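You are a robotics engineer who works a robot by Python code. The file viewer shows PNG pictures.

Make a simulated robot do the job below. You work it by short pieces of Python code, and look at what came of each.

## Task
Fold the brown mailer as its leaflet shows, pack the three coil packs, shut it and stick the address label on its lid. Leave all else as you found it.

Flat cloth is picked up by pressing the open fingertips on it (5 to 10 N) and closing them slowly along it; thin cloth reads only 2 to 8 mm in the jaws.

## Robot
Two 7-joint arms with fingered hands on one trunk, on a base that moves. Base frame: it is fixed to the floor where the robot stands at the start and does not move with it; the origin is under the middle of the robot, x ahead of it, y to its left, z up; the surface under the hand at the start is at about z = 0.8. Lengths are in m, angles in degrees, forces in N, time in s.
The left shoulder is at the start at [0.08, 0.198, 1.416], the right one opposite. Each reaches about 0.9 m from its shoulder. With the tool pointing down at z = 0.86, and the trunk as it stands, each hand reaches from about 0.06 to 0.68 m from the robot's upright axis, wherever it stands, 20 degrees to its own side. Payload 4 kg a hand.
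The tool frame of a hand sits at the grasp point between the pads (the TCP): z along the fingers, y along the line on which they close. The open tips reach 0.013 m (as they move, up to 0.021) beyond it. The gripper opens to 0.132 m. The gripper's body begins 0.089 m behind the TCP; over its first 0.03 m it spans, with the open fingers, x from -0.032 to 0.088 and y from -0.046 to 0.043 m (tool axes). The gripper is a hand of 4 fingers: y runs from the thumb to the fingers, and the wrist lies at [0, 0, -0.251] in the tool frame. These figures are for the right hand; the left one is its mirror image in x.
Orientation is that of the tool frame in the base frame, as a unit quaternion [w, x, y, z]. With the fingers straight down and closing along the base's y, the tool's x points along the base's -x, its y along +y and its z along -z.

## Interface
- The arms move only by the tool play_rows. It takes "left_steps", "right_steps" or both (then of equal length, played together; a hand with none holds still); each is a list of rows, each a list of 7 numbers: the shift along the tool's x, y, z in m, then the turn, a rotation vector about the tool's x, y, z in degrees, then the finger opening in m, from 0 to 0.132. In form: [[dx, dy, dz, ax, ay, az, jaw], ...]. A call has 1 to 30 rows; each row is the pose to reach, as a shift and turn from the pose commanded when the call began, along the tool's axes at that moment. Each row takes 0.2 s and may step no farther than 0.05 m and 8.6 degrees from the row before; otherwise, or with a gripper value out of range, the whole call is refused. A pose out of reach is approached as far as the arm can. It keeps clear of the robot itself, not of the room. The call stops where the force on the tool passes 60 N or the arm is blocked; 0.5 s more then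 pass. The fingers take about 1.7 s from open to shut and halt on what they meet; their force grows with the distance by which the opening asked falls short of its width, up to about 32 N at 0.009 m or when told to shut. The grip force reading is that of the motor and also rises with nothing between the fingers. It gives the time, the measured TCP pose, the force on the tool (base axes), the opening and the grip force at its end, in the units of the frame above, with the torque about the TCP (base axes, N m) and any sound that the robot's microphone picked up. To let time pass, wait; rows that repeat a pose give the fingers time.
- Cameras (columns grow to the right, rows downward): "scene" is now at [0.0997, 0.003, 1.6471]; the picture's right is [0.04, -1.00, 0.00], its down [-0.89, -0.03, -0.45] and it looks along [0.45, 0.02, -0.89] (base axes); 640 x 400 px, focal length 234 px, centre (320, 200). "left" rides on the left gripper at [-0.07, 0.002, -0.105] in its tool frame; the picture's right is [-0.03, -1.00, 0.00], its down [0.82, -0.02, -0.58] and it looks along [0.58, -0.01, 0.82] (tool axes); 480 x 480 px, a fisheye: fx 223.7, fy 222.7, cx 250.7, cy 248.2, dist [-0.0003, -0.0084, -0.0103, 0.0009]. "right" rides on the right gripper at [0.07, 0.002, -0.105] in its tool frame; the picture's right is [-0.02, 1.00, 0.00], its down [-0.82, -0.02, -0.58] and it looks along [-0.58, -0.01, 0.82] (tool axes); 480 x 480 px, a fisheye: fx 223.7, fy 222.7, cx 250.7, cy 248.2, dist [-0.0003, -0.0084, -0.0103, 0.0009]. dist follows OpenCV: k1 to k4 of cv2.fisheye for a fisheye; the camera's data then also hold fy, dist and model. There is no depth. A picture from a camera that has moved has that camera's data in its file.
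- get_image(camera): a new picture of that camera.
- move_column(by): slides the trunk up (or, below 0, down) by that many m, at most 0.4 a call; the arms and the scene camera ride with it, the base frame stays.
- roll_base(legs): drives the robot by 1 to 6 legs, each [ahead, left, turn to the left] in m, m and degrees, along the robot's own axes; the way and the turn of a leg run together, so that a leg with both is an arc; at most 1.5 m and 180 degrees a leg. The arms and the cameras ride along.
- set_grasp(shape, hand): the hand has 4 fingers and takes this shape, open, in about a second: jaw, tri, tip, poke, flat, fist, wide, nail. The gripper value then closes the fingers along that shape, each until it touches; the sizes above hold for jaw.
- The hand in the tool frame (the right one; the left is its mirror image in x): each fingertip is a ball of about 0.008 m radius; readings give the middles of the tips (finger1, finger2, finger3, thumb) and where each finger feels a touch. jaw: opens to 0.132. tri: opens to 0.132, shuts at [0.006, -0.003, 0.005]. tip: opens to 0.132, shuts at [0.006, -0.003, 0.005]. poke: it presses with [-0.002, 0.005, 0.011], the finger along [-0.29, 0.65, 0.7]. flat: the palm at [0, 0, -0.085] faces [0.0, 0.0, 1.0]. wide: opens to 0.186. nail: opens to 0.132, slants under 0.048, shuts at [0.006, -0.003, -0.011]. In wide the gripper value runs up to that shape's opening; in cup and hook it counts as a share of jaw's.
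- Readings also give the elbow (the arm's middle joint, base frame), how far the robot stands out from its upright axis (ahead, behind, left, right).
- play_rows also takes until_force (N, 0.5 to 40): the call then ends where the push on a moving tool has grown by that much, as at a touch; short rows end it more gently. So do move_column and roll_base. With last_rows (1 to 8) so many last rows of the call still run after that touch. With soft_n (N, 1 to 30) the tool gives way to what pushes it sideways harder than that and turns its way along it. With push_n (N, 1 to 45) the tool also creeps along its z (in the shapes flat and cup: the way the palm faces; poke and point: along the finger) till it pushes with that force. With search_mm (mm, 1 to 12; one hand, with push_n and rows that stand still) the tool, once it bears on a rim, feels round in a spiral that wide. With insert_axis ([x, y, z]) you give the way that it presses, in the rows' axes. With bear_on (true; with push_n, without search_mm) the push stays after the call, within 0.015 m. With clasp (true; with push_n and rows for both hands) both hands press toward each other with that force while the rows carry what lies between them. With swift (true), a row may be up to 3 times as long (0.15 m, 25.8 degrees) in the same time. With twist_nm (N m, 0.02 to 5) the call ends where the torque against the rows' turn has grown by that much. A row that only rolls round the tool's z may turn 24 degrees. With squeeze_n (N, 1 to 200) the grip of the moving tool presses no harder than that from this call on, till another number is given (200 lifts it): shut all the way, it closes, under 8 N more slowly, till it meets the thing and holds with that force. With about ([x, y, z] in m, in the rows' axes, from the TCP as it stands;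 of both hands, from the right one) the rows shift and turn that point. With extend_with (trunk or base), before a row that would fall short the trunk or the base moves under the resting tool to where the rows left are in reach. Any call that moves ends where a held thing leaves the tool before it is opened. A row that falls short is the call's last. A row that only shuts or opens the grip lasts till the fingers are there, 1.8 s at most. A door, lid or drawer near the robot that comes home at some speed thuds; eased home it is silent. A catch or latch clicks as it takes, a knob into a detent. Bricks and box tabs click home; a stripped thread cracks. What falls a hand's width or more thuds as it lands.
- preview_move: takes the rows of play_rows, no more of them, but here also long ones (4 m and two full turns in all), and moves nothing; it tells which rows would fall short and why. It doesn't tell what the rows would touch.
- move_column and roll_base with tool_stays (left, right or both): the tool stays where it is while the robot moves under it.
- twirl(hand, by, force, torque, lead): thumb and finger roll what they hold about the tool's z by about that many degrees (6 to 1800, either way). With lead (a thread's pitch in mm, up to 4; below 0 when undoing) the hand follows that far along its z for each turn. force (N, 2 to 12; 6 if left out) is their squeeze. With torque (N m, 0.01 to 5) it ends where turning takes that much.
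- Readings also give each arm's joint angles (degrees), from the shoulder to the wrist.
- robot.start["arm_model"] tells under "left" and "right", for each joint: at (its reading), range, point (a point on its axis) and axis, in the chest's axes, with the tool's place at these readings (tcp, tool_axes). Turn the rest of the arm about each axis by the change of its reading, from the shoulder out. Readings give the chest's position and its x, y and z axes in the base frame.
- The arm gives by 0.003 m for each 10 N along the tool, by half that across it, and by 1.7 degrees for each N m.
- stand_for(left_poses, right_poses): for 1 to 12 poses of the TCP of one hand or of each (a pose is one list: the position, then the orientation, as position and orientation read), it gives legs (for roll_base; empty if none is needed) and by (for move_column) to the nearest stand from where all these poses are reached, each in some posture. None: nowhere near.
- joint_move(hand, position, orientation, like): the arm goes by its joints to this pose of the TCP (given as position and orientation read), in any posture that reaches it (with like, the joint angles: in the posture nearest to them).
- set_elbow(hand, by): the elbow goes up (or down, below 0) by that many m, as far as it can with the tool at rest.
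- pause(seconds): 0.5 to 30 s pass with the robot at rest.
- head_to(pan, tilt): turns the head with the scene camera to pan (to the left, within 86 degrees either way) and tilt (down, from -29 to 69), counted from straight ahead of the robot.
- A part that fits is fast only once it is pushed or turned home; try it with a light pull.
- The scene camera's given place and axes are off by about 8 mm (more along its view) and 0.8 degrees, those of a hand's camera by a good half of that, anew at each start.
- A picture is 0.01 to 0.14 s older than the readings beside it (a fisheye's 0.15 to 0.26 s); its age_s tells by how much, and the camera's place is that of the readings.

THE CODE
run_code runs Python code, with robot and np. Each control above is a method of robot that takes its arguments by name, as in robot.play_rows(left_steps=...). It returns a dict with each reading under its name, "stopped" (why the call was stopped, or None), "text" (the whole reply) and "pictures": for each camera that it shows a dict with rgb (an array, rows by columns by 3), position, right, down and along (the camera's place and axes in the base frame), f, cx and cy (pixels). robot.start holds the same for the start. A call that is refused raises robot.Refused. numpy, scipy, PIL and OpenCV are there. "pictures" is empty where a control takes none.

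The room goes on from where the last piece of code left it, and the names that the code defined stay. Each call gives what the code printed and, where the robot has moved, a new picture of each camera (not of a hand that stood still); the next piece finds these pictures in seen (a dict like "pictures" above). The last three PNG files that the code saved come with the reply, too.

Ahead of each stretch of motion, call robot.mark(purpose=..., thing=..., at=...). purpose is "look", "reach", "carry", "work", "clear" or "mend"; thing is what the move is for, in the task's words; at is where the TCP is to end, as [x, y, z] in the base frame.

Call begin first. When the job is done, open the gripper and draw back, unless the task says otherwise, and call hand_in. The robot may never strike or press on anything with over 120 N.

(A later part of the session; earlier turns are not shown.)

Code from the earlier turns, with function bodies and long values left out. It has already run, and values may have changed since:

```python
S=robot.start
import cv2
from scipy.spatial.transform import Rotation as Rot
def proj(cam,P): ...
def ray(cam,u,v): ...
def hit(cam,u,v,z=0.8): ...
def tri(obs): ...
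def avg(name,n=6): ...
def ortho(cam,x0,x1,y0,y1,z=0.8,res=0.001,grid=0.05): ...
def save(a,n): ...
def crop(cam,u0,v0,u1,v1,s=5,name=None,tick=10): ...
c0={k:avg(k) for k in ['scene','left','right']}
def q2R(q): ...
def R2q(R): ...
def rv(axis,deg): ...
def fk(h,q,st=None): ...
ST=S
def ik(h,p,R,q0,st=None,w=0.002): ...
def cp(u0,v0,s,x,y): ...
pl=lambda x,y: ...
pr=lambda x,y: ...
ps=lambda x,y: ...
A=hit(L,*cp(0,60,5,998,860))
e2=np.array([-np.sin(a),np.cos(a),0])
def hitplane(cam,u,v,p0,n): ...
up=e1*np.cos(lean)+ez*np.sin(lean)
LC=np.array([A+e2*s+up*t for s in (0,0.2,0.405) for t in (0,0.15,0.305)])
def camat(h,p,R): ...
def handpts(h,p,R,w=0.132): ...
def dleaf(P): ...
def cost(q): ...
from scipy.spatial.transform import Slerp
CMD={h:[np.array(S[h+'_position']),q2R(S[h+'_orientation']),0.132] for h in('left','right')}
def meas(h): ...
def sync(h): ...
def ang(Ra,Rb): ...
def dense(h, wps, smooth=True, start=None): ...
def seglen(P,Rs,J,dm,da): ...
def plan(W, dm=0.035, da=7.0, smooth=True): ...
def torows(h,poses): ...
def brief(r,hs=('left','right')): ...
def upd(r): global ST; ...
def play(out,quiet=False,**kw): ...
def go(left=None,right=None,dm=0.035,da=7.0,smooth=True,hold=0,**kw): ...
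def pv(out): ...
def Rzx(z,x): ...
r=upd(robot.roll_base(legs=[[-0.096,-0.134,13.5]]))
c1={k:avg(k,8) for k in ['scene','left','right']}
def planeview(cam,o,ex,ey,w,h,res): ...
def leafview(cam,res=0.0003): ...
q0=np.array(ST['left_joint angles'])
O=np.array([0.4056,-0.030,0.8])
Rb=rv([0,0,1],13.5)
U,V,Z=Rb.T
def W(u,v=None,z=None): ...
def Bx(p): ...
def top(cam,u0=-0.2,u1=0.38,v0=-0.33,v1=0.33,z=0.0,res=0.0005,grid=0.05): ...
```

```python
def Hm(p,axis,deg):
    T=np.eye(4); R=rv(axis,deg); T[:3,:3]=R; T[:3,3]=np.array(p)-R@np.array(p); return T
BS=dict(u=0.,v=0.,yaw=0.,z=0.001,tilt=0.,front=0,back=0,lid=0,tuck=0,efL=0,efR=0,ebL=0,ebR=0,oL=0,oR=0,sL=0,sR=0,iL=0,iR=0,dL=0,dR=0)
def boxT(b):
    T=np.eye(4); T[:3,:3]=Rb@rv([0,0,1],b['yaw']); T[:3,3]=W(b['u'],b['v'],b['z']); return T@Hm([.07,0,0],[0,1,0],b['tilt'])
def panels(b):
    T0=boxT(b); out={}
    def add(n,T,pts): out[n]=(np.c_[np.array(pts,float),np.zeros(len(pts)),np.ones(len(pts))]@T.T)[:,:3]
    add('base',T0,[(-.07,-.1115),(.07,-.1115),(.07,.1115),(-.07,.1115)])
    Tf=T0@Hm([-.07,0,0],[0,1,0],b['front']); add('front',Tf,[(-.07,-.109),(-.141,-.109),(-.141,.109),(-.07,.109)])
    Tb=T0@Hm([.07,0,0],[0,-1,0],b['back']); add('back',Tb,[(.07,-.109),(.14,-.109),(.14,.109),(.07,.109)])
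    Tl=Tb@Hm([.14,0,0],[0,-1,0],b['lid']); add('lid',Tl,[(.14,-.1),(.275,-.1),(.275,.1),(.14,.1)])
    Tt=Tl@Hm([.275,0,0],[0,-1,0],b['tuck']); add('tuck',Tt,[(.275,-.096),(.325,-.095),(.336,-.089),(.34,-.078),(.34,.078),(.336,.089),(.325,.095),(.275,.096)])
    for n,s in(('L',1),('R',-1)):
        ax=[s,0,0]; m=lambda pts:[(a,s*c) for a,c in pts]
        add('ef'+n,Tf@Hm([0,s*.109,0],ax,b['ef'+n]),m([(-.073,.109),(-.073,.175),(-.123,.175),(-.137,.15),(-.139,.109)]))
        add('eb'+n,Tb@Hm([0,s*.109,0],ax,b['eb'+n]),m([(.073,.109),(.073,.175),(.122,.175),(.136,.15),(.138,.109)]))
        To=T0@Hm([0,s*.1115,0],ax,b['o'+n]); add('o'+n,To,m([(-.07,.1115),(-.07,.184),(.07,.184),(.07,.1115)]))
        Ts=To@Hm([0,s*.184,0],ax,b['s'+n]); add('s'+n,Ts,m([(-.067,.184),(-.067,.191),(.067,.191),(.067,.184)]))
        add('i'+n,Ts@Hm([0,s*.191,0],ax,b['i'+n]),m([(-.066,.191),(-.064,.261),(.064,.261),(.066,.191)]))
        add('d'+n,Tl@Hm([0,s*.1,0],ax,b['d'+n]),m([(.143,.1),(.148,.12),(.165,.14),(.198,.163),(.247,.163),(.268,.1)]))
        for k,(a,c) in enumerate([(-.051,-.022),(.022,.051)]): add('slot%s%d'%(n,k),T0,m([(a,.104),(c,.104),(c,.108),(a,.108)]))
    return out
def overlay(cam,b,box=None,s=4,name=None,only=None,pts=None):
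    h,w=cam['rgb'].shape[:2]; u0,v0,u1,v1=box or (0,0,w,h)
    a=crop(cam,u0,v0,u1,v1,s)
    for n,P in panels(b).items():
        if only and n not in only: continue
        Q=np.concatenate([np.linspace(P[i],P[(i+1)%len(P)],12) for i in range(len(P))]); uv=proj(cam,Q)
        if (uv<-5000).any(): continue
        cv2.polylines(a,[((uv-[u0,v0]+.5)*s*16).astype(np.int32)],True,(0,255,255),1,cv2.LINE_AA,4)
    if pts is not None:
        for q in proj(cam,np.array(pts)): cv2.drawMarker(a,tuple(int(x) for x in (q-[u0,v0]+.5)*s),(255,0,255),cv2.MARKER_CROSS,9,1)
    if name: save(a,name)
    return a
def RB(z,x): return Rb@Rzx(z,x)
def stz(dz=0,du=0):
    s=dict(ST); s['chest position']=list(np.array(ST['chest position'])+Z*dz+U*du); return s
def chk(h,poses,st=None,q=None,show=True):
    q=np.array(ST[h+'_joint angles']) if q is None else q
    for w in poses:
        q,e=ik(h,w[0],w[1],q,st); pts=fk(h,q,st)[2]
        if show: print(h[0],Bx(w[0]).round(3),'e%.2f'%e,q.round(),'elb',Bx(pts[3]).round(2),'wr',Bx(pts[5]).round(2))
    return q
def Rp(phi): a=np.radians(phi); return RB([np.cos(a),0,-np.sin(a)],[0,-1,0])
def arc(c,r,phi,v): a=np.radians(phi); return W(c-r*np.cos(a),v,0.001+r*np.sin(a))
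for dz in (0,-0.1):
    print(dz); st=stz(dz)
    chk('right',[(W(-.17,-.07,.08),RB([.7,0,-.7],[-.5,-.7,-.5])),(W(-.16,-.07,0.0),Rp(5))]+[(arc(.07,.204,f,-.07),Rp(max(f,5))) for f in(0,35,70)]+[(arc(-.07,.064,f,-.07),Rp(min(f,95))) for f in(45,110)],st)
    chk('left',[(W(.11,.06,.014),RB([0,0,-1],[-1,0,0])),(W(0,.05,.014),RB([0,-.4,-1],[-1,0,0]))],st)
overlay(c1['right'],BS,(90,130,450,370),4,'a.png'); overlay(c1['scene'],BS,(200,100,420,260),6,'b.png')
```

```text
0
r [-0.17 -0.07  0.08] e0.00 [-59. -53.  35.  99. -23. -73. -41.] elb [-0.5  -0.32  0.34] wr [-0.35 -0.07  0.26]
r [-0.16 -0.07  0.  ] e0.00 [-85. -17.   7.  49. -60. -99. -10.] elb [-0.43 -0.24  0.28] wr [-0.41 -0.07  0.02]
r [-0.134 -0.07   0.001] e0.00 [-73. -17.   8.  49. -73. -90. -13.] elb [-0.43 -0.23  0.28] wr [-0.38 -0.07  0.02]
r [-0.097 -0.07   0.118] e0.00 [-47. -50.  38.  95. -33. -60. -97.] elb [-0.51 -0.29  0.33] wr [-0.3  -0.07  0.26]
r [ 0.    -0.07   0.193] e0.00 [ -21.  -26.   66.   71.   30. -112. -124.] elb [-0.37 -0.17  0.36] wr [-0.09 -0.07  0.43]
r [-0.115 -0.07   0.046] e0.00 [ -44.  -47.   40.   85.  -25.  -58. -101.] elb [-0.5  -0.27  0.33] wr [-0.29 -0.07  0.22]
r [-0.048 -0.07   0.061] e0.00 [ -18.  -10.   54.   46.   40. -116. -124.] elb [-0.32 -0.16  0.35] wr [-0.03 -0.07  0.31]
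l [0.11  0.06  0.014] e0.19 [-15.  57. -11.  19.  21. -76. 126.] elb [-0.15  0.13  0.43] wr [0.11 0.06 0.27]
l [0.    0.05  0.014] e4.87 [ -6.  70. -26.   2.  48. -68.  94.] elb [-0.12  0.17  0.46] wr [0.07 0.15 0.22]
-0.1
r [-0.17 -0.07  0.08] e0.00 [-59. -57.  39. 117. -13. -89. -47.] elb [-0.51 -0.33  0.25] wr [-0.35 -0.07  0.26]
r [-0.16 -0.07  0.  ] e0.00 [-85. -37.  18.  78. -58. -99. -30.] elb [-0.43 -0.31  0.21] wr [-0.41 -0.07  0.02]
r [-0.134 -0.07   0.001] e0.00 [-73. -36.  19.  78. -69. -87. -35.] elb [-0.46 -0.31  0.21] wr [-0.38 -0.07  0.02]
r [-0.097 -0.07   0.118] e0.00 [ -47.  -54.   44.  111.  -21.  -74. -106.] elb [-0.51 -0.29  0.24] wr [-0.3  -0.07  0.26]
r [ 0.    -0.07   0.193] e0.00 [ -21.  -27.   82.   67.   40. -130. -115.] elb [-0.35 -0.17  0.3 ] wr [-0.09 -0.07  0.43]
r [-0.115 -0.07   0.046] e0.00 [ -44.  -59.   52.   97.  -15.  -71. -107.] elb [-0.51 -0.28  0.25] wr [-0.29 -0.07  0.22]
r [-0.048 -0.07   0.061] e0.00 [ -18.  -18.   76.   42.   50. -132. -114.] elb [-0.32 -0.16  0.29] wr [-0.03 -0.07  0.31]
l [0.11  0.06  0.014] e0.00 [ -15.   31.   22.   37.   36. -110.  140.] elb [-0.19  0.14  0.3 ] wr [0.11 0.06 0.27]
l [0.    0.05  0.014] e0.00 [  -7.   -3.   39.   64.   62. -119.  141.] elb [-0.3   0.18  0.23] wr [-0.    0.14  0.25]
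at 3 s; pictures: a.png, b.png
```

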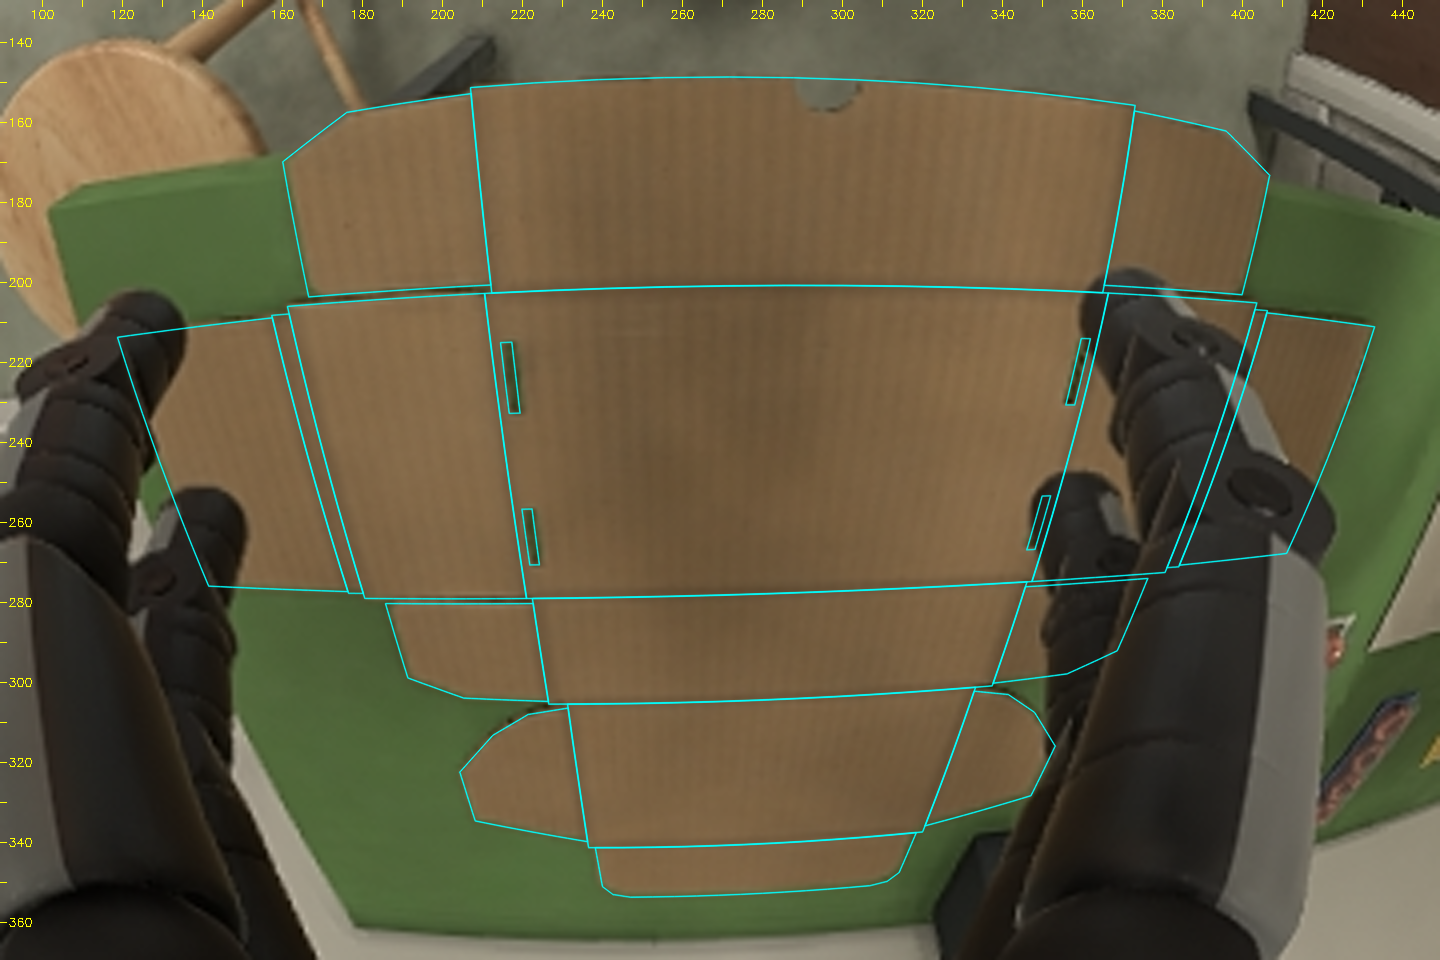

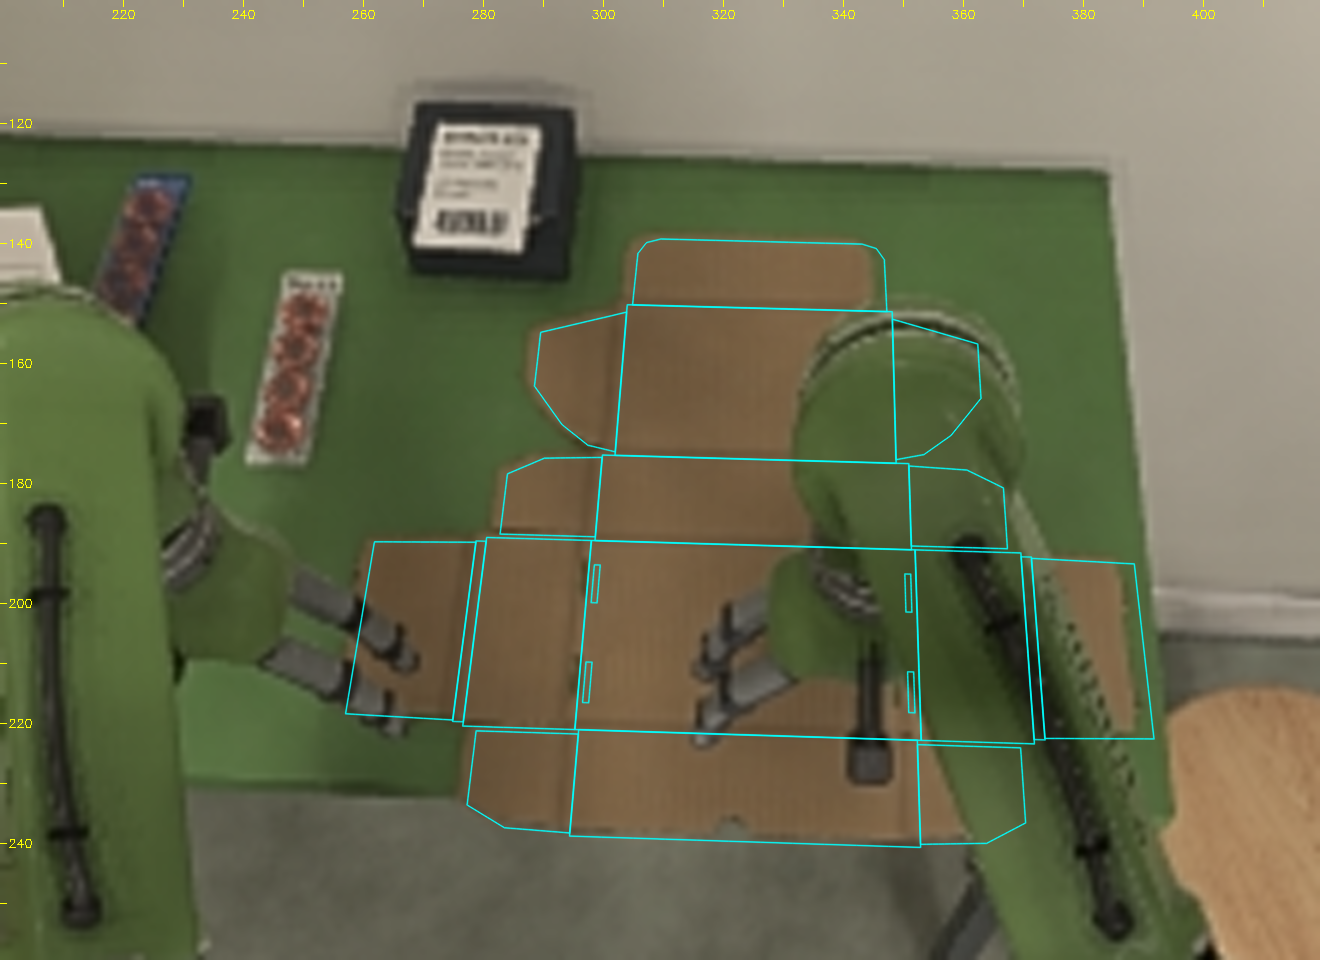

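```python
def Rp(phi): a=np.radians(phi); return RB([np.cos(a),0,-np.sin(a)],[0,1,0])
def mid(Ra,Rc,t): return Slerp([0,1],Rot.from_matrix([Ra,Rc]))(t).as_matrix()
RL1=RB([0,-0.2,-1],[0,1,0])
Wp={'left':[(W(0.02,0.13,0.12),mid(CMD['left'][1],RL1,.6),0.04),(W(0.108,0.065,0.04),RL1,0.0)],
   'right':[(W(-0.175,-0.08,0.08),mid(CMD['right'][1],Rp(8),.6),0.07),(W(-0.17,-0.08,0.006),Rp(8),0.035)]}
o=plan(Wp)
for dz in (0,-0.06):
    st=stz(dz)
    q=chk('right',o['right'][::2]+[(arc(.07,.206,f,-.08),Rp(max(f,8))) for f in(0,15,35,55,70)]+[(arc(-.07,.066,f,-.08),Rp(f)) for f in(10,45,80,110)],st)
    chk('left',o['left'][::3]+[(W(.108,.065,.014),RL1),(W(0.03,.07,.06),RB([0.1,-.5,-1],[0,1,0])),(W(0,.07,.014),RB([0.27,-1,-1],[0,1,0]))],st)
r=robot.preview_move(**{h+'_steps':torows(h,o[h]) for h in o}); print(r['text'])
```

```text
r [-0.128 -0.06   0.164] e0.00 [ -24.  -33.   55.   90.   54. -138.   -9.] elb [-0.42 -0.19  0.33] wr [-0.14 -0.07  0.41]
r [-0.144 -0.067  0.147] e0.00 [ -21.  -41.   46.  105.   43. -116.  -16.] elb [-0.48 -0.22  0.32] wr [-0.2  -0.11  0.39]
r [-0.158 -0.073  0.13 ] e0.00 [-20. -48.  36. 113.  33. -91. -22.] elb [-0.54 -0.24  0.33] wr [-0.25 -0.13  0.36]
r [-0.168 -0.077  0.111] e0.00 [-20. -53.  28. 116.  24. -65. -23.] elb [-0.59 -0.26  0.34] wr [-0.3  -0.15  0.31]
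r [-0.174 -0.08   0.092] e0.00 [-26. -54.  20. 114.   8. -39. -12.] elb [-0.6  -0.28  0.35] wr [-0.34 -0.16  0.27]
r [-0.175 -0.08   0.072] e0.01 [-43. -47.   6. 112. -43. -29.  49.] elb [-0.57 -0.34  0.35] wr [-0.37 -0.15  0.21]
r [-0.175 -0.08   0.051] e0.00 [-68. -39.  -1. 102. -66. -56. 108.] elb [-0.49 -0.37  0.33] wr [-0.4  -0.13  0.16]
r [-0.173 -0.08   0.029] e0.00 [-84. -29.  -4.  88. -60. -83. 139.] elb [-0.44 -0.34  0.3 ] wr [-0.41 -0.11  0.1 ]
r [-0.17  -0.08   0.006] e0.00 [ -88.  -15.   -8.   69.  -55. -100.  165.] elb [-0.43 -0.27  0.28] wr [-0.42 -0.08  0.04]
r [-0.136 -0.08   0.001] e0.00 [-72. -13.  -9.  66. -73. -85. 160.] elb [-0.44 -0.26  0.28] wr [-0.38 -0.08  0.04]
r [-0.129 -0.08   0.054] e0.00 [-66. -27.  -1.  89. -67. -73. 135.] elb [-0.47 -0.31  0.3 ] wr [-0.37 -0.08  0.12]
r [-0.099 -0.08   0.119] e0.00 [-45. -38.  14. 112. -30. -62.  78.] elb [-0.52 -0.29  0.31] wr [-0.3  -0.08  0.26]
r [-0.048 -0.08   0.17 ] e0.00 [-27. -29.  31. 109.  14. -95.  54.] elb [-0.46 -0.21  0.3 ] wr [-0.19 -0.08  0.38]
r [-0.    -0.08   0.195] e0.00 [ -19.  -14.   43.   90.   36. -123.   60.] elb [-0.36 -0.17  0.32] wr [-0.09 -0.08  0.43]
r [-0.135 -0.08   0.012] e0.00 [-71. -24.   7.  65. -72. -82. 155.] elb [-0.45 -0.27  0.29] wr [-0.38 -0.08  0.06]
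r [-0.117 -0.08   0.048] e0.00 [-42. -42.  28.  94. -23. -58.  75.] elb [-0.51 -0.28  0.32] wr [-0.29 -0.08  0.23]
r [-0.081 -0.08   0.066] e0.00 [ -21.  -27.   46.   78.   30. -105.   54.] elb [-0.41 -0.19  0.31] wr [-0.13 -0.08  0.31]
r [-0.047 -0.08   0.063] e0.00 [ -14.    9.   40.   37.   53. -132.   63.] elb [-0.25 -0.15  0.36] wr [ 0.04 -0.08  0.3 ]
l [-0.106  0.241  0.17 ] e0.00 [   8.  -35.   64.   82.   57. -144.  134.] elb [-0.4   0.2   0.34] wr [-0.11  0.24  0.42]
l [-0.064  0.202  0.159] e0.00 [   2.  -25.   57.   78.   56. -140.  121.] elb [-0.37  0.2   0.34] wr [-0.07  0.21  0.41]
l [-0.023  0.166  0.142] e0.00 [  -2.  -14.   49.   73.   54. -134.  106.] elb [-0.33  0.2   0.33] wr [-0.03  0.19  0.39]
l [0.017 0.132 0.121] e0.00 [  -5.   -2.   40.   66.   51. -126.   88.] elb [-0.3   0.19  0.33] wr [0.01 0.16 0.37]
l [0.057 0.102 0.093] e0.00 [  -7.   11.   29.   57.   47. -115.   67.] elb [-0.26  0.18  0.34] wr [0.05 0.14 0.34]
l [0.095 0.074 0.054] e0.00 [  -9.   29.   14.   43.   41. -100.   43.] elb [-0.2   0.17  0.36] wr [0.09 0.12 0.3 ]
l [0.108 0.065 0.014] e0.00 [ -9.  45.  -2.  27.  35. -82.  28.] elb [-0.16  0.16  0.4 ] wr [0.11 0.11 0.26]
l [0.03 0.07 0.06] e0.00 [  -2.    7.   17.   68.   59. -104.   33.] elb [-0.3   0.19  0.31] wr [0.01 0.18 0.28]
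l [0.    0.07  0.014] e0.00 [  7.   5.   9.  64.  74. -90.   2.] elb [-0.34  0.21  0.29] wr [-0.05  0.24  0.19]
r [-0.128 -0.06   0.164] e0.00 [ -24.  -38.   71.   86.   64. -151.    1.] elb [-0.41 -0.19  0.3 ] wr [-0.14 -0.07  0.41]
r [-0.144 -0.067  0.147] e0.00 [ -21.  -44.   57.  105.   51. -130.   -7.] elb [-0.46 -0.21  0.28] wr [-0.2  -0.11  0.39]
r [-0.158 -0.073  0.13 ] e0.00 [ -20.  -51.   45.  118.   39. -104.  -15.] elb [-0.53 -0.23  0.28] wr [-0.25 -0.13  0.36]
r [-0.168 -0.077  0.111] e0.00 [-20. -57.  33. 124.  28. -77. -18.] elb [-0.59 -0.26  0.29] wr [-0.3  -0.15  0.31]
r [-0.174 -0.08   0.092] e0.00 [-26. -59.  24. 124.  11. -49.  -9.] elb [-0.61 -0.29  0.31] wr [-0.34 -0.16  0.27]
r [-0.175 -0.08   0.072] e0.01 [-43. -54.  12. 122. -30. -36.  39.] elb [-0.59 -0.35  0.31] wr [-0.37 -0.15  0.21]
r [-0.175 -0.08   0.051] e0.00 [-68. -47.   4. 114. -58. -59.  97.] elb [-0.5  -0.39  0.29] wr [-0.4  -0.13  0.16]
r [-0.173 -0.08   0.029] e0.00 [-84. -37.   1. 101. -56. -85. 130.] elb [-0.44 -0.37  0.26] wr [-0.41 -0.11  0.1 ]
r [-0.17  -0.08   0.006] e0.00 [ -88.  -26.   -3.   86.  -53. -101.  154.] elb [-0.43 -0.32  0.24] wr [-0.42 -0.08  0.04]
r [-0.136 -0.08   0.001] e0.00 [-72. -24.  -3.  84. -69. -84. 146.] elb [-0.46 -0.3   0.23] wr [-0.38 -0.08  0.04]
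r [-0.129 -0.08   0.054] e0.00 [-66. -35.   4. 102. -61. -74. 124.] elb [-0.48 -0.33  0.25] wr [-0.37 -0.08  0.12]
r [-0.099 -0.08   0.119] e0.00 [-45. -41.  19. 121. -22. -71.  73.] elb [-0.52 -0.29  0.26] wr [-0.3  -0.08  0.26]
r [-0.048 -0.08   0.17 ] e0.00 [ -27.  -31.   40.  112.   20. -109.   57.] elb [-0.44 -0.21  0.25] wr [-0.19 -0.08  0.38]
r [-0.    -0.08   0.195] e0.00 [ -19.  -17.   56.   86.   44. -135.   66.] elb [-0.34 -0.17  0.28] wr [-0.09 -0.08  0.43]
r [-0.135 -0.08   0.012] e0.00 [-71. -37.  20.  76. -68. -81. 143.] elb [-0.46 -0.31  0.25] wr [-0.38 -0.08  0.06]
r [-0.117 -0.08   0.048] e0.00 [-42. -51.  39.  99. -17. -66.  72.] elb [-0.52 -0.28  0.27] wr [-0.29 -0.08  0.23]
r [-0.081 -0.08   0.066] e0.00 [ -21.  -35.   62.   75.   34. -114.   58.] elb [-0.41 -0.19  0.28] wr [-0.13 -0.08  0.31]
r [-0.047 -0.08   0.063] e0.00 [ -14.    2.   59.   29.   60. -141.   70.] elb [-0.26 -0.15  0.33] wr [ 0.04 -0.08  0.3 ]
l [-0.106  0.241  0.17 ] e0.00 [   8.  -42.   82.   75.   66. -154.  142.] elb [-0.4   0.2   0.32] wr [-0.11  0.24  0.42]
l [-0.064  0.202  0.159] e0.00 [   2.  -30.   74.   72.   66. -151.  131.] elb [-0.36  0.2   0.31] wr [-0.07  0.21  0.41]
l [-0.023  0.166  0.142] e0.00 [  -2.  -17.   63.   69.   63. -146.  116.] elb [-0.33  0.2   0.3 ] wr [-0.03  0.19  0.39]
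l [0.017 0.132 0.121] e0.00 [  -5.   -5.   51.   65.   60. -138.   97.] elb [-0.29  0.19  0.29] wr [0.01 0.16 0.37]
l [0.057 0.102 0.093] e0.00 [  -7.    8.   38.   59.   55. -128.   76.] elb [-0.25  0.18  0.3 ] wr [0.05 0.14 0.34]
l [0.095 0.074 0.054] e0.00 [  -9.   23.   23.   48.   48. -114.   52.] elb [-0.21  0.17  0.31] wr [0.09 0.12 0.3 ]
l [0.108 0.065 0.014] e0.00 [  -9.   32.   13.   41.   43. -102.   40.] elb [-0.19  0.16  0.32] wr [0.11 0.11 0.26]
l [0.03 0.07 0.06] e0.00 [  -2.    2.   30.   70.   65. -115.   43.] elb [-0.3   0.19  0.26] wr [0.01 0.18 0.28]
l [0.    0.07  0.014] e0.00 [  7.  -4.  21.  71.  77. -99.  14.] elb [-0.35  0.21  0.23] wr [-0.05  0.24  0.19]
every row is in reach
left fingertips at the last pose, as now bent (base frame): [[0.572, 0.058, 0.84], [0.564, 0.093, 0.833], [0.42, 0.058, 0.833], [0.428, 0.024, 0.84]]
right fingertips at the last pose, as now bent (base frame): [[0.269, -0.125, 0.879], [0.277, -0.16, 0.879], [0.257, -0.164, 0.732], [0.249, -0.129, 0.732]]
at 3 s; pictures: scene
```

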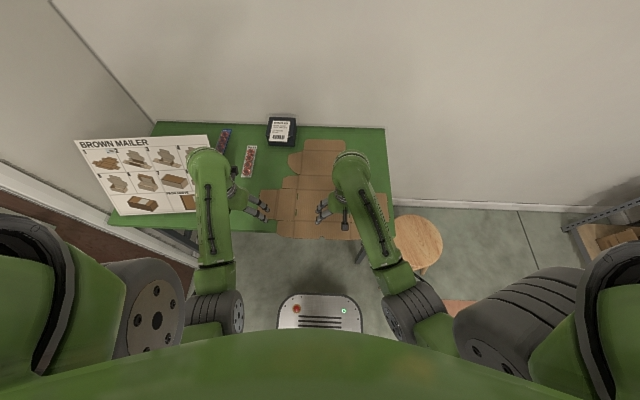

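```python
robot.mark(purpose="reach",thing="brown mailer",at=W(-0.17,-0.08,0.006).tolist())
r=upd(robot.move_column(by=-0.06))
for h in CMD: sync(h)
r=go(left=[(W(0.02,0.13,0.09),mid(CMD['left'][1],RL1,.6),0.04),(W(0.108,0.065,0.032),RL1,0.0)],
     right=[(W(-0.172,-0.08,0.06),mid(CMD['right'][1],Rp(8),.6),0.07),(W(-0.17,-0.08,0.006),Rp(8),0.035)])
def tips(h):
    p,R=meas(h); return np.array(ST[h+'_fingertips'])@R.T+p
for h in CMD: print(np.array(ST[h+'_fingertips']),Bx(tips(h)))
print(r['chest position'])
```

```text
t 8.6 stopped: None
  left p [0.4968 0.056  0.835 ] err [ 1.4 -2.4  3. ] 0.0 F [-0.2, 0.0, -0.2] T [-0.02, -0.03, 0.03] w 0.0002 g 31.9 q [  -9.   30.   16.   44.   45. -107.   43.]
  right p [ 0.2586 -0.1488  0.8053] err [-0.4 -1.3 -0.7] 0.4 F [-0.4, 0.3, -0.1] T [-0.01, -0.03, 0.0] w 0.0358 g 0.0 q [ -89.  -26.   -4.   87.  -52. -102.  154.]
  * left joints allow a turn about the tool's z of [210.0, -130.0]
  * right joints allow a turn about the tool's z of [10.0, -320.0]
[[-0.0187  0.0062  0.0041]
 [ 0.0166  0.0047  0.0038]
 [ 0.0178 -0.0042  0.0042]
 [-0.0182 -0.002   0.0037]] [[0.1149 0.0432 0.0346]
 [0.1135 0.0779 0.028 ]
 [0.1046 0.079  0.0274]
 [0.1067 0.0438 0.0349]]
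[[ 0.0179  0.0247  0.0051]
 [-0.019   0.0258  0.0054]
 [-0.0176 -0.0266  0.0052]
 [ 0.0179 -0.0261  0.0049]] [[-0.162  -0.0633  0.029 ]
 [-0.1615 -0.1002  0.03  ]
 [-0.1694 -0.0988 -0.0218]
 [-0.1697 -0.0633 -0.0212]]
[-0.0811, -0.1446, 1.3509]
at 9 s; pictures: scene, right, left
```

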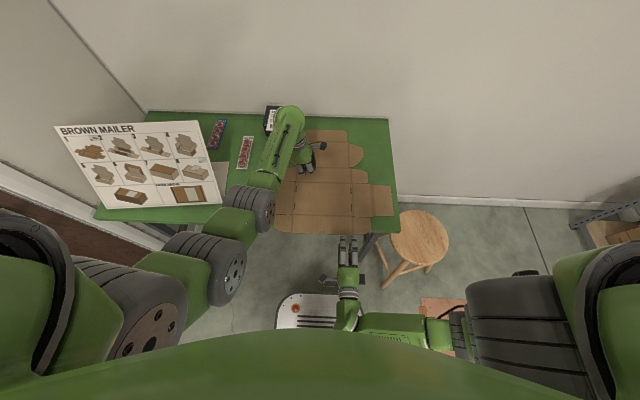

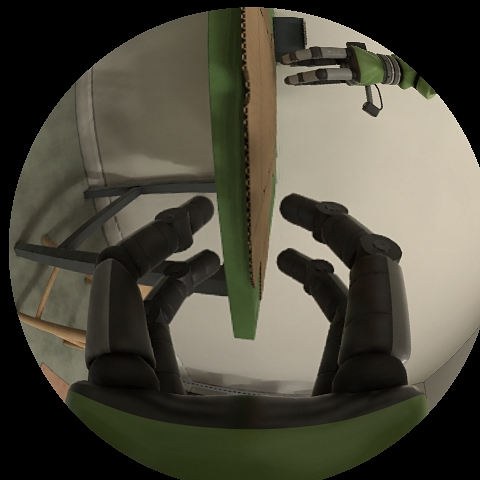

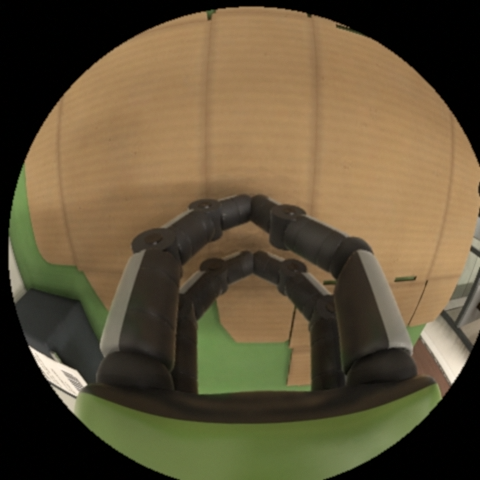

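```python
c2={k:avg(k,6) for k in ['scene','left','right']}
def toolpt(h,cam,u,v,x):
    p,R=meas(h); q=hitplane(cam,u,v,p+R[:,0]*x,R[:,0]); return (q-p)@R
for uv in [(133,365),(152,262),(203,220),(240,209),(375,365),(355,262),(290,224),(265,209)]: print('L closed',uv,toolpt('left',c2['left'],*uv,-0.018))
for uv in [(122,372),(118,265),(172,230),(198,210),(372,372),(372,262),(325,225),(295,208)]: print('R .035',uv,toolpt('right',c2['right'],*uv,0.018))
for uv in [(122,372),(103,262),(115,232),(124,214)]: print('R open',uv,((hitplane(c0['right'],*uv,np.array(S['right_position'])+q2R(S['right_orientation'])[:,0]*.018,q2R(S['right_orientation'])[:,0])-np.array(S['right_position']))@q2R(S['right_orientation'])))
crop(c2['right'],180,0,400,180,6,'a.png')
overlay(c2['right'],BS,(150,150,350,360),6,'b.png',only=['front','efR'],pts=[W(-.117,v,0) for v in(0,-.05,-.1,-.15,-.2,-.28)]+list(tips('right')))
overlay(c2['left'],BS,None,2,'c.png',pts=tips('left'))
```

```text
L closed (133, 365) [-0.018   0.0302 -0.083 ]
L closed (152, 262) [-0.018   0.0383 -0.0408]
L closed (203, 220) [-0.018   0.024  -0.0067]
L closed (240, 209) [-0.018   0.0062  0.0066]
L closed (375, 365) [-0.018  -0.0328 -0.0826]
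L closed (355, 262) [-0.018  -0.0418 -0.038 ]
L closed (290, 224) [-0.018  -0.0187 -0.0088]
L closed (265, 209) [-0.018  -0.0073  0.0074]
R .035 (122, 372) [ 0.018  -0.0336 -0.0856]
R .035 (118, 265) [ 0.018  -0.0561 -0.0393]
R .035 (172, 230) [ 0.018  -0.0382 -0.0117]
R .035 (198, 210) [ 0.018  -0.029   0.0102]
R .035 (372, 372) [ 0.018   0.0322 -0.0858]
R .035 (372, 262) [ 0.018   0.0503 -0.0409]
R .035 (325, 225) [ 0.018   0.038  -0.0106]
R .035 (295, 208) [0.018  0.026  0.0092]
R open (122, 372) [ 0.018  -0.035  -0.0878]
R open (103, 262) [ 0.018  -0.0676 -0.0395]
R open (115, 232) [ 0.018  -0.0758 -0.0126]
R open (124, 214) [ 0.018  -0.0821  0.0103]
at 9 s; pictures: a.png, b.png, c.png
```

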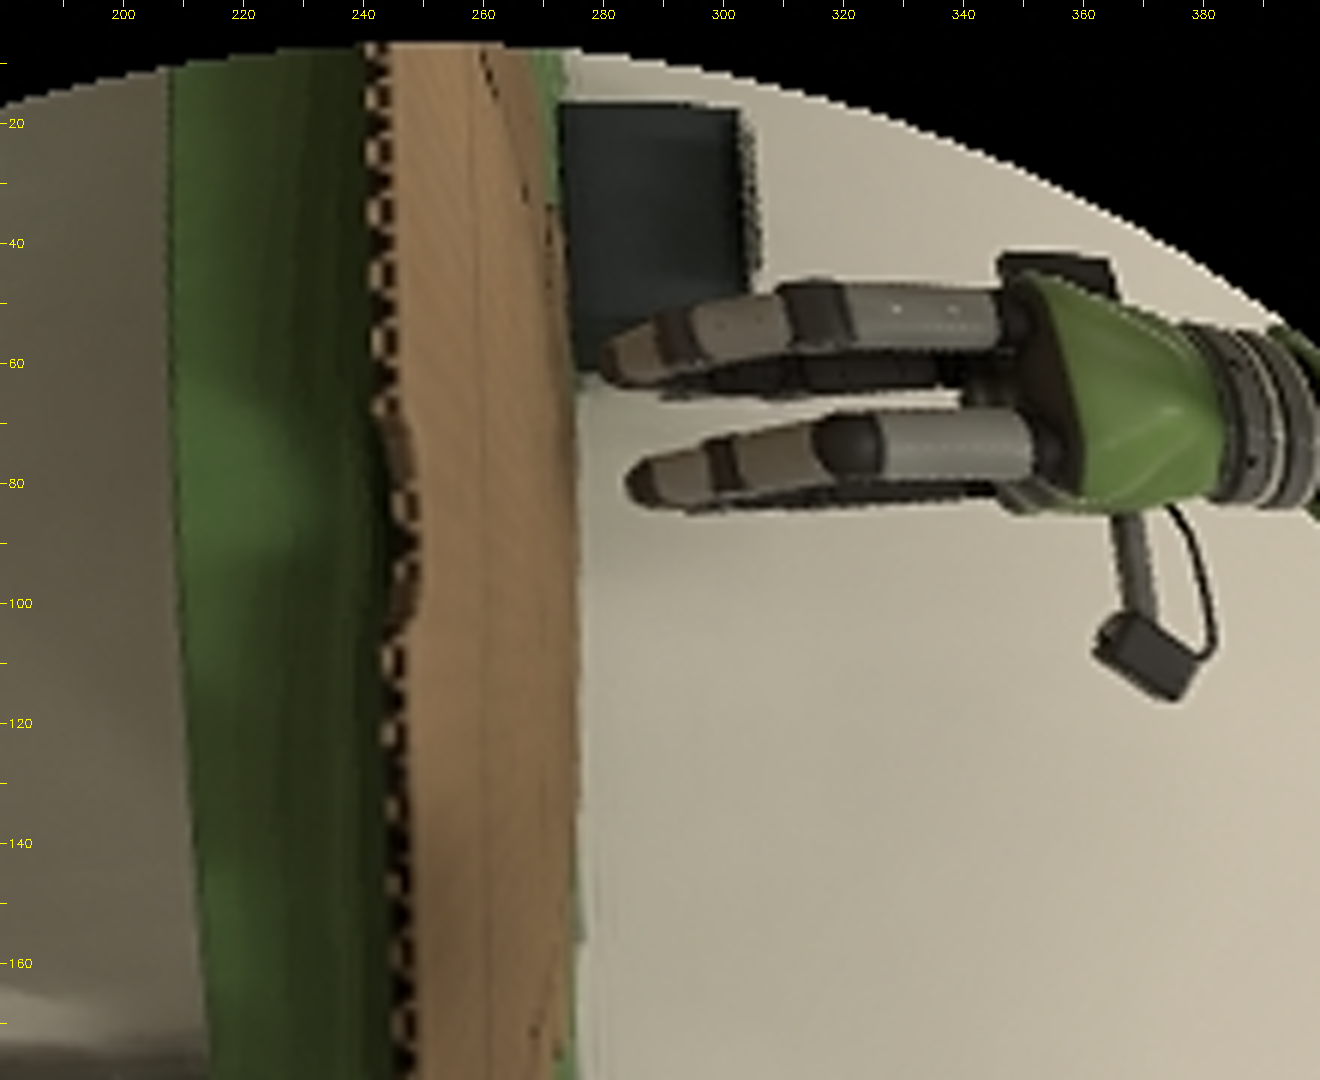

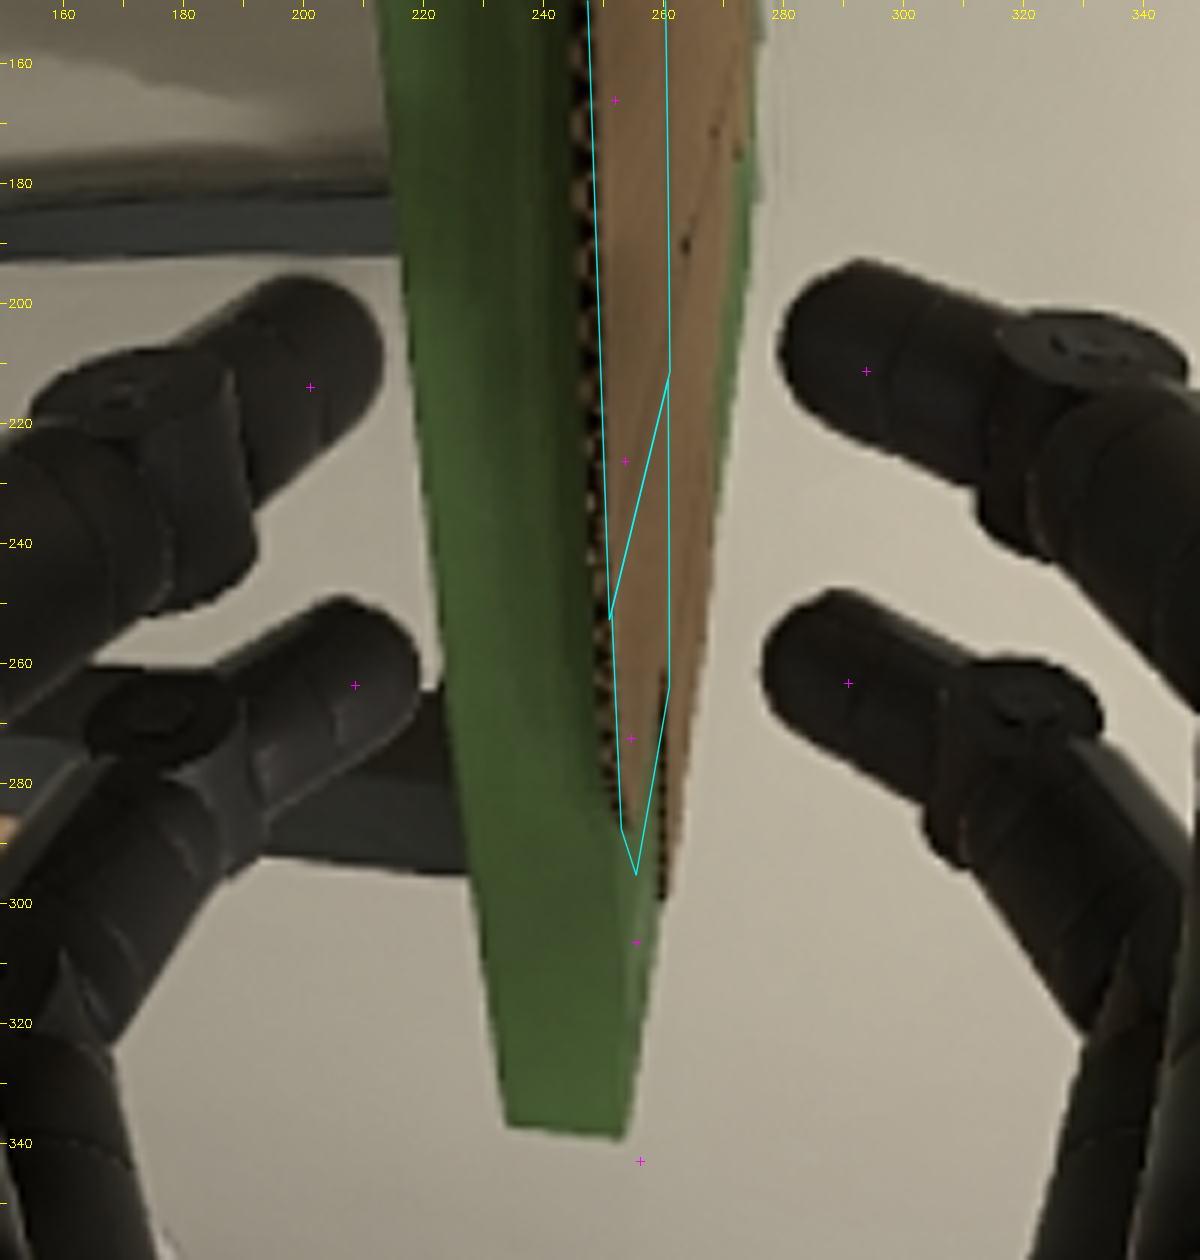

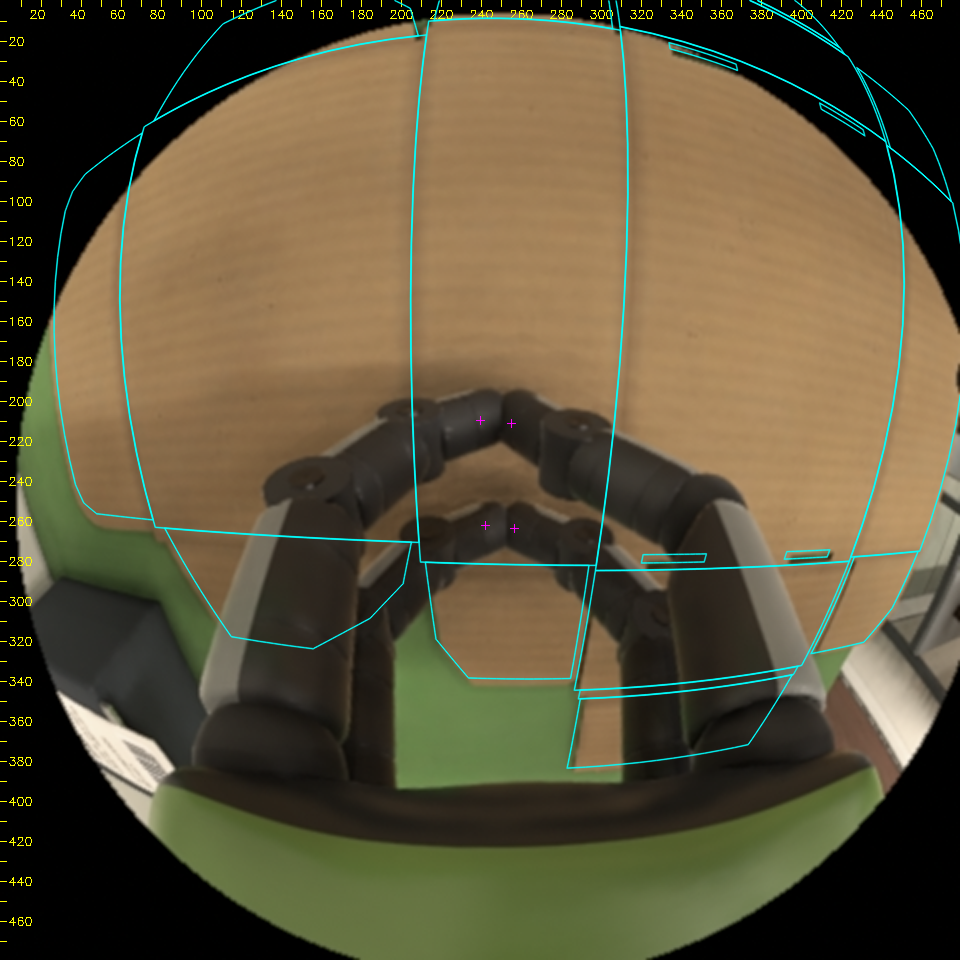

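```python
robot.mark(purpose="reach",thing="brown mailer",at=W(-0.137,-0.08,0.001).tolist())
r=go(left=[(W(0.113,0.065,0.015),RL1,0.004)],right=[(W(-0.137,-0.08,0.0015),Rp(6),0.014)],dm=0.012)
print(Bx(tips('left')))
def pin(h,n=8,rows=4,**kw):
    r=upd(robot.play_rows(**{h+'_steps':[[0,0,0,0,0,0,CMD[h][2]]]*rows},push_n=n,bear_on=True,**kw)); sync(h); brief(r,[h]); return r
robot.mark(purpose="work",thing="brown mailer",at=W(0.113,0.065,0.014).tolist())
r=pin('left',8); print(Bx(tips('left')))
r=go(right=[(None,None,0.0)],squeeze_n=8,hold=1)
print(Bx(tips('right'))); print(r['text'])
```

```text
t 9.8 stopped: None
  left p [0.5041 0.0583 0.8211] err [ 3.8 -1.3  6.1] 0.2 F [-1.0, -0.5, 8.2] T [0.16, 0.08, 0.03] w 0.0041 g 0.1 q [  -9.   34.   12.   40.   43. -102.   40.]
  right p [ 0.2908 -0.1408  0.8021] err [-0.3 -1.   0.6] 0.4 F [0.3, -0.7, 1.8] T [0.04, 0.0, -0.04] w 0.0131 g 0.0 q [-73. -23.  -5.  83. -70. -87. 150.]
  * left_touch [None, [0.0231, 0.0042, 0.0135], [0.0228, -0.0057, 0.0134], None]
  * right_touch [[0.0186, 0.002, 0.0019], [-0.0184, 0.002, 0.0034], [-0.0184, -0.0009, 0.0023], [0.0179, -0.0007, 0.0017]]
  * left joints allow a turn about the tool's z of [210.0, -140.0]
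  * right joints allow a turn about the tool's z of [20.0, -320.0]
[[0.1249 0.0443 0.0199]
 [0.1227 0.0795 0.0144]
 [0.1085 0.0799 0.0135]
 [0.1057 0.0445 0.0197]]
t 11.1 stopped: None
  left p [0.5038 0.0583 0.8212] err [0. 0. 0.] 0.0 F [-1.3, -0.6, 9.0] T [0.2, 0.06, 0.01] w 0.0038 g 0.1 q [  -9.   34.   12.   40.   43. -102.   40.]
  * left_mean force [-0.76, -0.77, 9.28]
  * left_still pressing with 8
  * left_touch [None, [0.0227, 0.0077, 0.0142], [0.0231, -0.0063, 0.0139], None]
  * right_mean force [0.01, 0.31, -0.01]
  * left joints allow a turn about the tool's z of [210.0, -140.0]
[[0.1263 0.0449 0.0199]
 [0.1247 0.0797 0.013 ]
 [0.1073 0.08   0.0131]
 [0.1054 0.0446 0.0198]]
t 12.4 stopped: None
  right p [ 0.2906 -0.1407  0.802 ] err [-0.5 -0.9  0.5] 0.2 F [0.2, -0.2, 0.2] T [-0.07, -0.04, 0.01] w 0.0 g 8.4 q [-74. -23.  -5.  83. -69. -87. 150.]
  * left_mean force [-0.36, -0.55, 8.99]
  * left_still pressing with 8
  * left_touch [None, [0.0226, 0.0111, 0.0149], [0.0228, -0.0085, 0.0135], None]
  * right_mean force [-0.33, 0.02, -0.01]
  * right_touch [[0.0189, 0.0016, 0.006], [-0.0183, 0.0023, 0.0051], [-0.0182, -0.0014, 0.0037], [0.0175, -0.0014, 0.0048]]
  * right joints allow a turn about the tool's z of [20.0, -320.0]
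[[-0.1319 -0.0629  0.0092]
 [-0.132  -0.0984  0.0091]
 [-0.1331 -0.0988 -0.0061]
 [-0.1326 -0.0624 -0.0039]]
t: 12.4
left_position: [0.504, 0.0585, 0.8216]
left_orientation: [0.078, 0.616, 0.782, -0.058]
left_wrist_force: [-0.5, -0.1, 8.8]
left_mean force: [-0.36, -0.55, 8.99]
left_still pressing with: 8
left_ft_torque: [0.17, 0.04, 0.01]
left_gripper_width: 0.0045
left_grip_force: 0.1
left_shape: jaw
left_fingertips: [[-0.0175, 0.0102, 0.0048], [0.0175, 0.012, 0.0054], [0.0187, -0.011, 0.005], [-0.0177, -0.0107, 0.0049]]
left_touch: [-, [0.0226, 0.0111, 0.0149], [0.0228, -0.0085, 0.0135], -]
left_joint angles: [-9.2, 34.0, 12.6, 40.2, 42.7, -101.9, 40.2]
left_elbow: [0.1899, 0.0845, 1.1201]
right_position: [0.2906, -0.1407, 0.802]
right_orientation: [0.413, 0.461, 0.583, 0.526]
right_wrist_force: [0.2, -0.2, 0.2]
right_mean force: [-0.33, 0.02, -0.01]
right_ft_torque: [-0.07, -0.04, 0.01]
right_gripper_width: 0.0
right_grip_force: 8.4
right_shape: jaw
right_fingertips: [[0.0179, 0.0077, 0.005], [-0.0176, 0.0077, 0.0049], [-0.018, -0.0075, 0.0054], [0.0184, -0.0054, 0.0057]]
right_touch: [[0.0189, 0.0016, 0.006], [-0.0183, 0.0023, 0.0051], [-0.0182, -0.0014, 0.0037], [0.0175, -0.0014, 0.0048]]
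right_joint angles: [-73.5, -22.8, -4.8, 82.9, -69.4, -86.8, 150.1]
right_elbow: [0.0319, -0.4276, 1.0308]
right joints allow a turn about the tool's z of: [20.0, -320.0]
trunk travel left (down, up): [-0.762, 0.078]
robot x, y, heading: [-0.0834, -0.1457, 13.6]
stands out: [0.677, 0.275, 0.275, 0.381]
chest position: [-0.0819, -0.1468, 1.3509]
chest axes: [[0.973, 0.2306, -0.0008], [-0.2306, 0.973, 0.0005], [0.0009, -0.0003, 1.0]]
head pan, tilt: [2.1, 63.1]
at 12 s; pictures: scene, right, left
```

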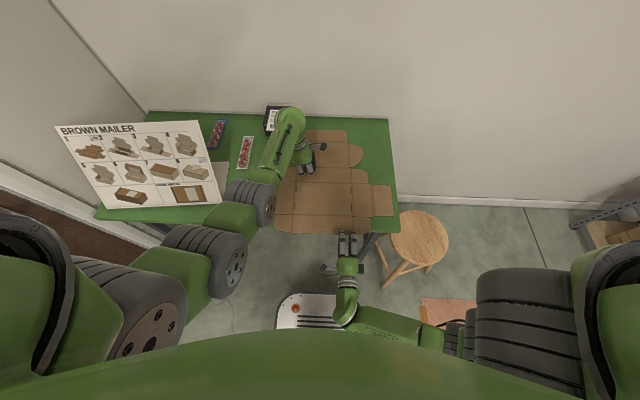

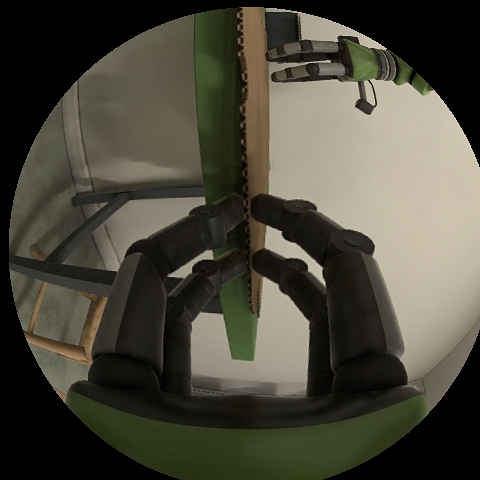

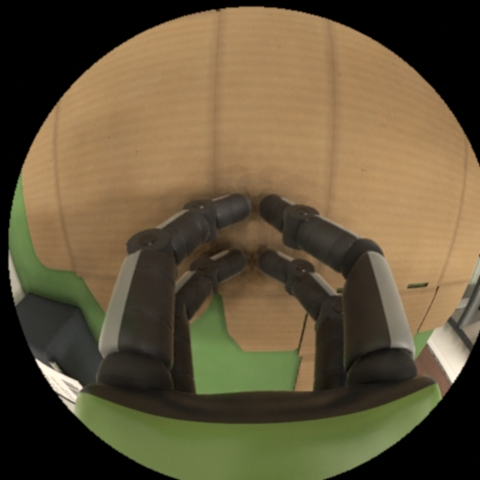

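```python
def tiltpose(f,v=-0.08):
    a=np.radians(f); rr=0.207-0.001*min(1,f/30)
    return (W(0.07-rr*np.cos(a),v,0.0017+rr*np.sin(a)),Rp(f+6*max(0,1-f/20)),0.0)
robot.mark(purpose="work",thing="brown mailer",at=tiltpose(78)[0].tolist())
r=play({'right':[tiltpose(f) for f in np.linspace(0,40,10)[1:]]})
b=dict(BS,z=0.002,tilt=40,back=40)
overlay(r['pictures']['right'],b,None,2,'a.png'); overlay(r['pictures']['left'],b,None,2,'b.png')
```

```text
t 14.7 stopped: None
  right p [ 0.338  -0.1301  0.9336] err [-0.9 -1.8 -0.5] 0.5 F [-2.4, -2.2, 0.2] T [-0.04, 0.02, 0.08] w 0.0 g 7.8 q [-39. -40.  22. 122. -10. -78.  63.]
  * left_still pressing with 8
  * left_touch [None, None, [0.0231, -0.0073, 0.0142], None]
  * right_touch [[0.0179, 0.0013, 0.0048], [-0.0179, 0.0013, 0.0055], [-0.0181, -0.0017, 0.0049], [0.0182, -0.0003, 0.0063]]
  * right joints allow a turn about the tool's z of [100.0, -230.0]
Traceback (most recent call last):
  File "code17", line 8, in <module>
    overlay(r['pictures']['right'],b,None,2,'a.png'); overlay(r['pictures']['left'],b,None,2,'b.png')
            ~~~~~~~~~~~~~^^^^^^^^^
KeyError: 'right'
at 15 s; pictures: scene, right
```

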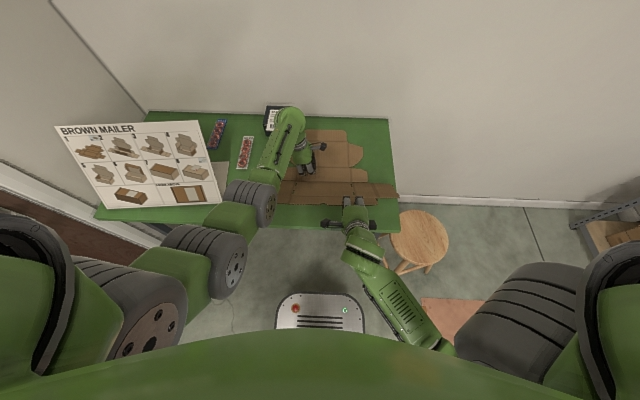

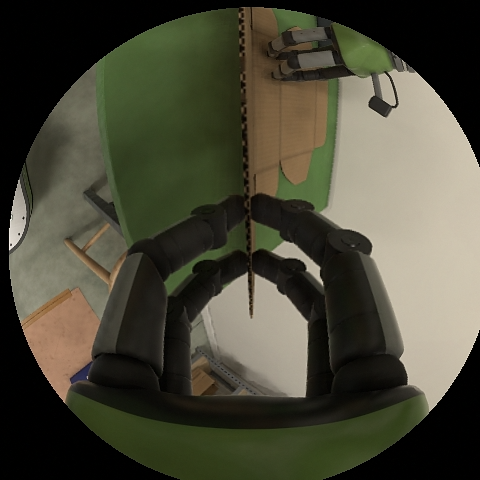

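```python
def shots(n=3,names=('scene','left','right')): return {k:avg(k,n) for k in names}
c3=shots()
b=dict(BS,z=0.002,tilt=40,back=40)
overlay(c3['right'],b,(200,0,420,220),5,'a.png'); overlay(c3['left'],b,None,2,'b.png'); overlay(c3['scene'],b,(250,110,420,250),7,'c.png')
print(ST['left_wrist_force'],ST['left_position'])
```

```text
[0.5, -0.3, 6.2] [0.503, 0.0577, 0.8225]
at 15 s; pictures: a.png, b.png, c.png
```

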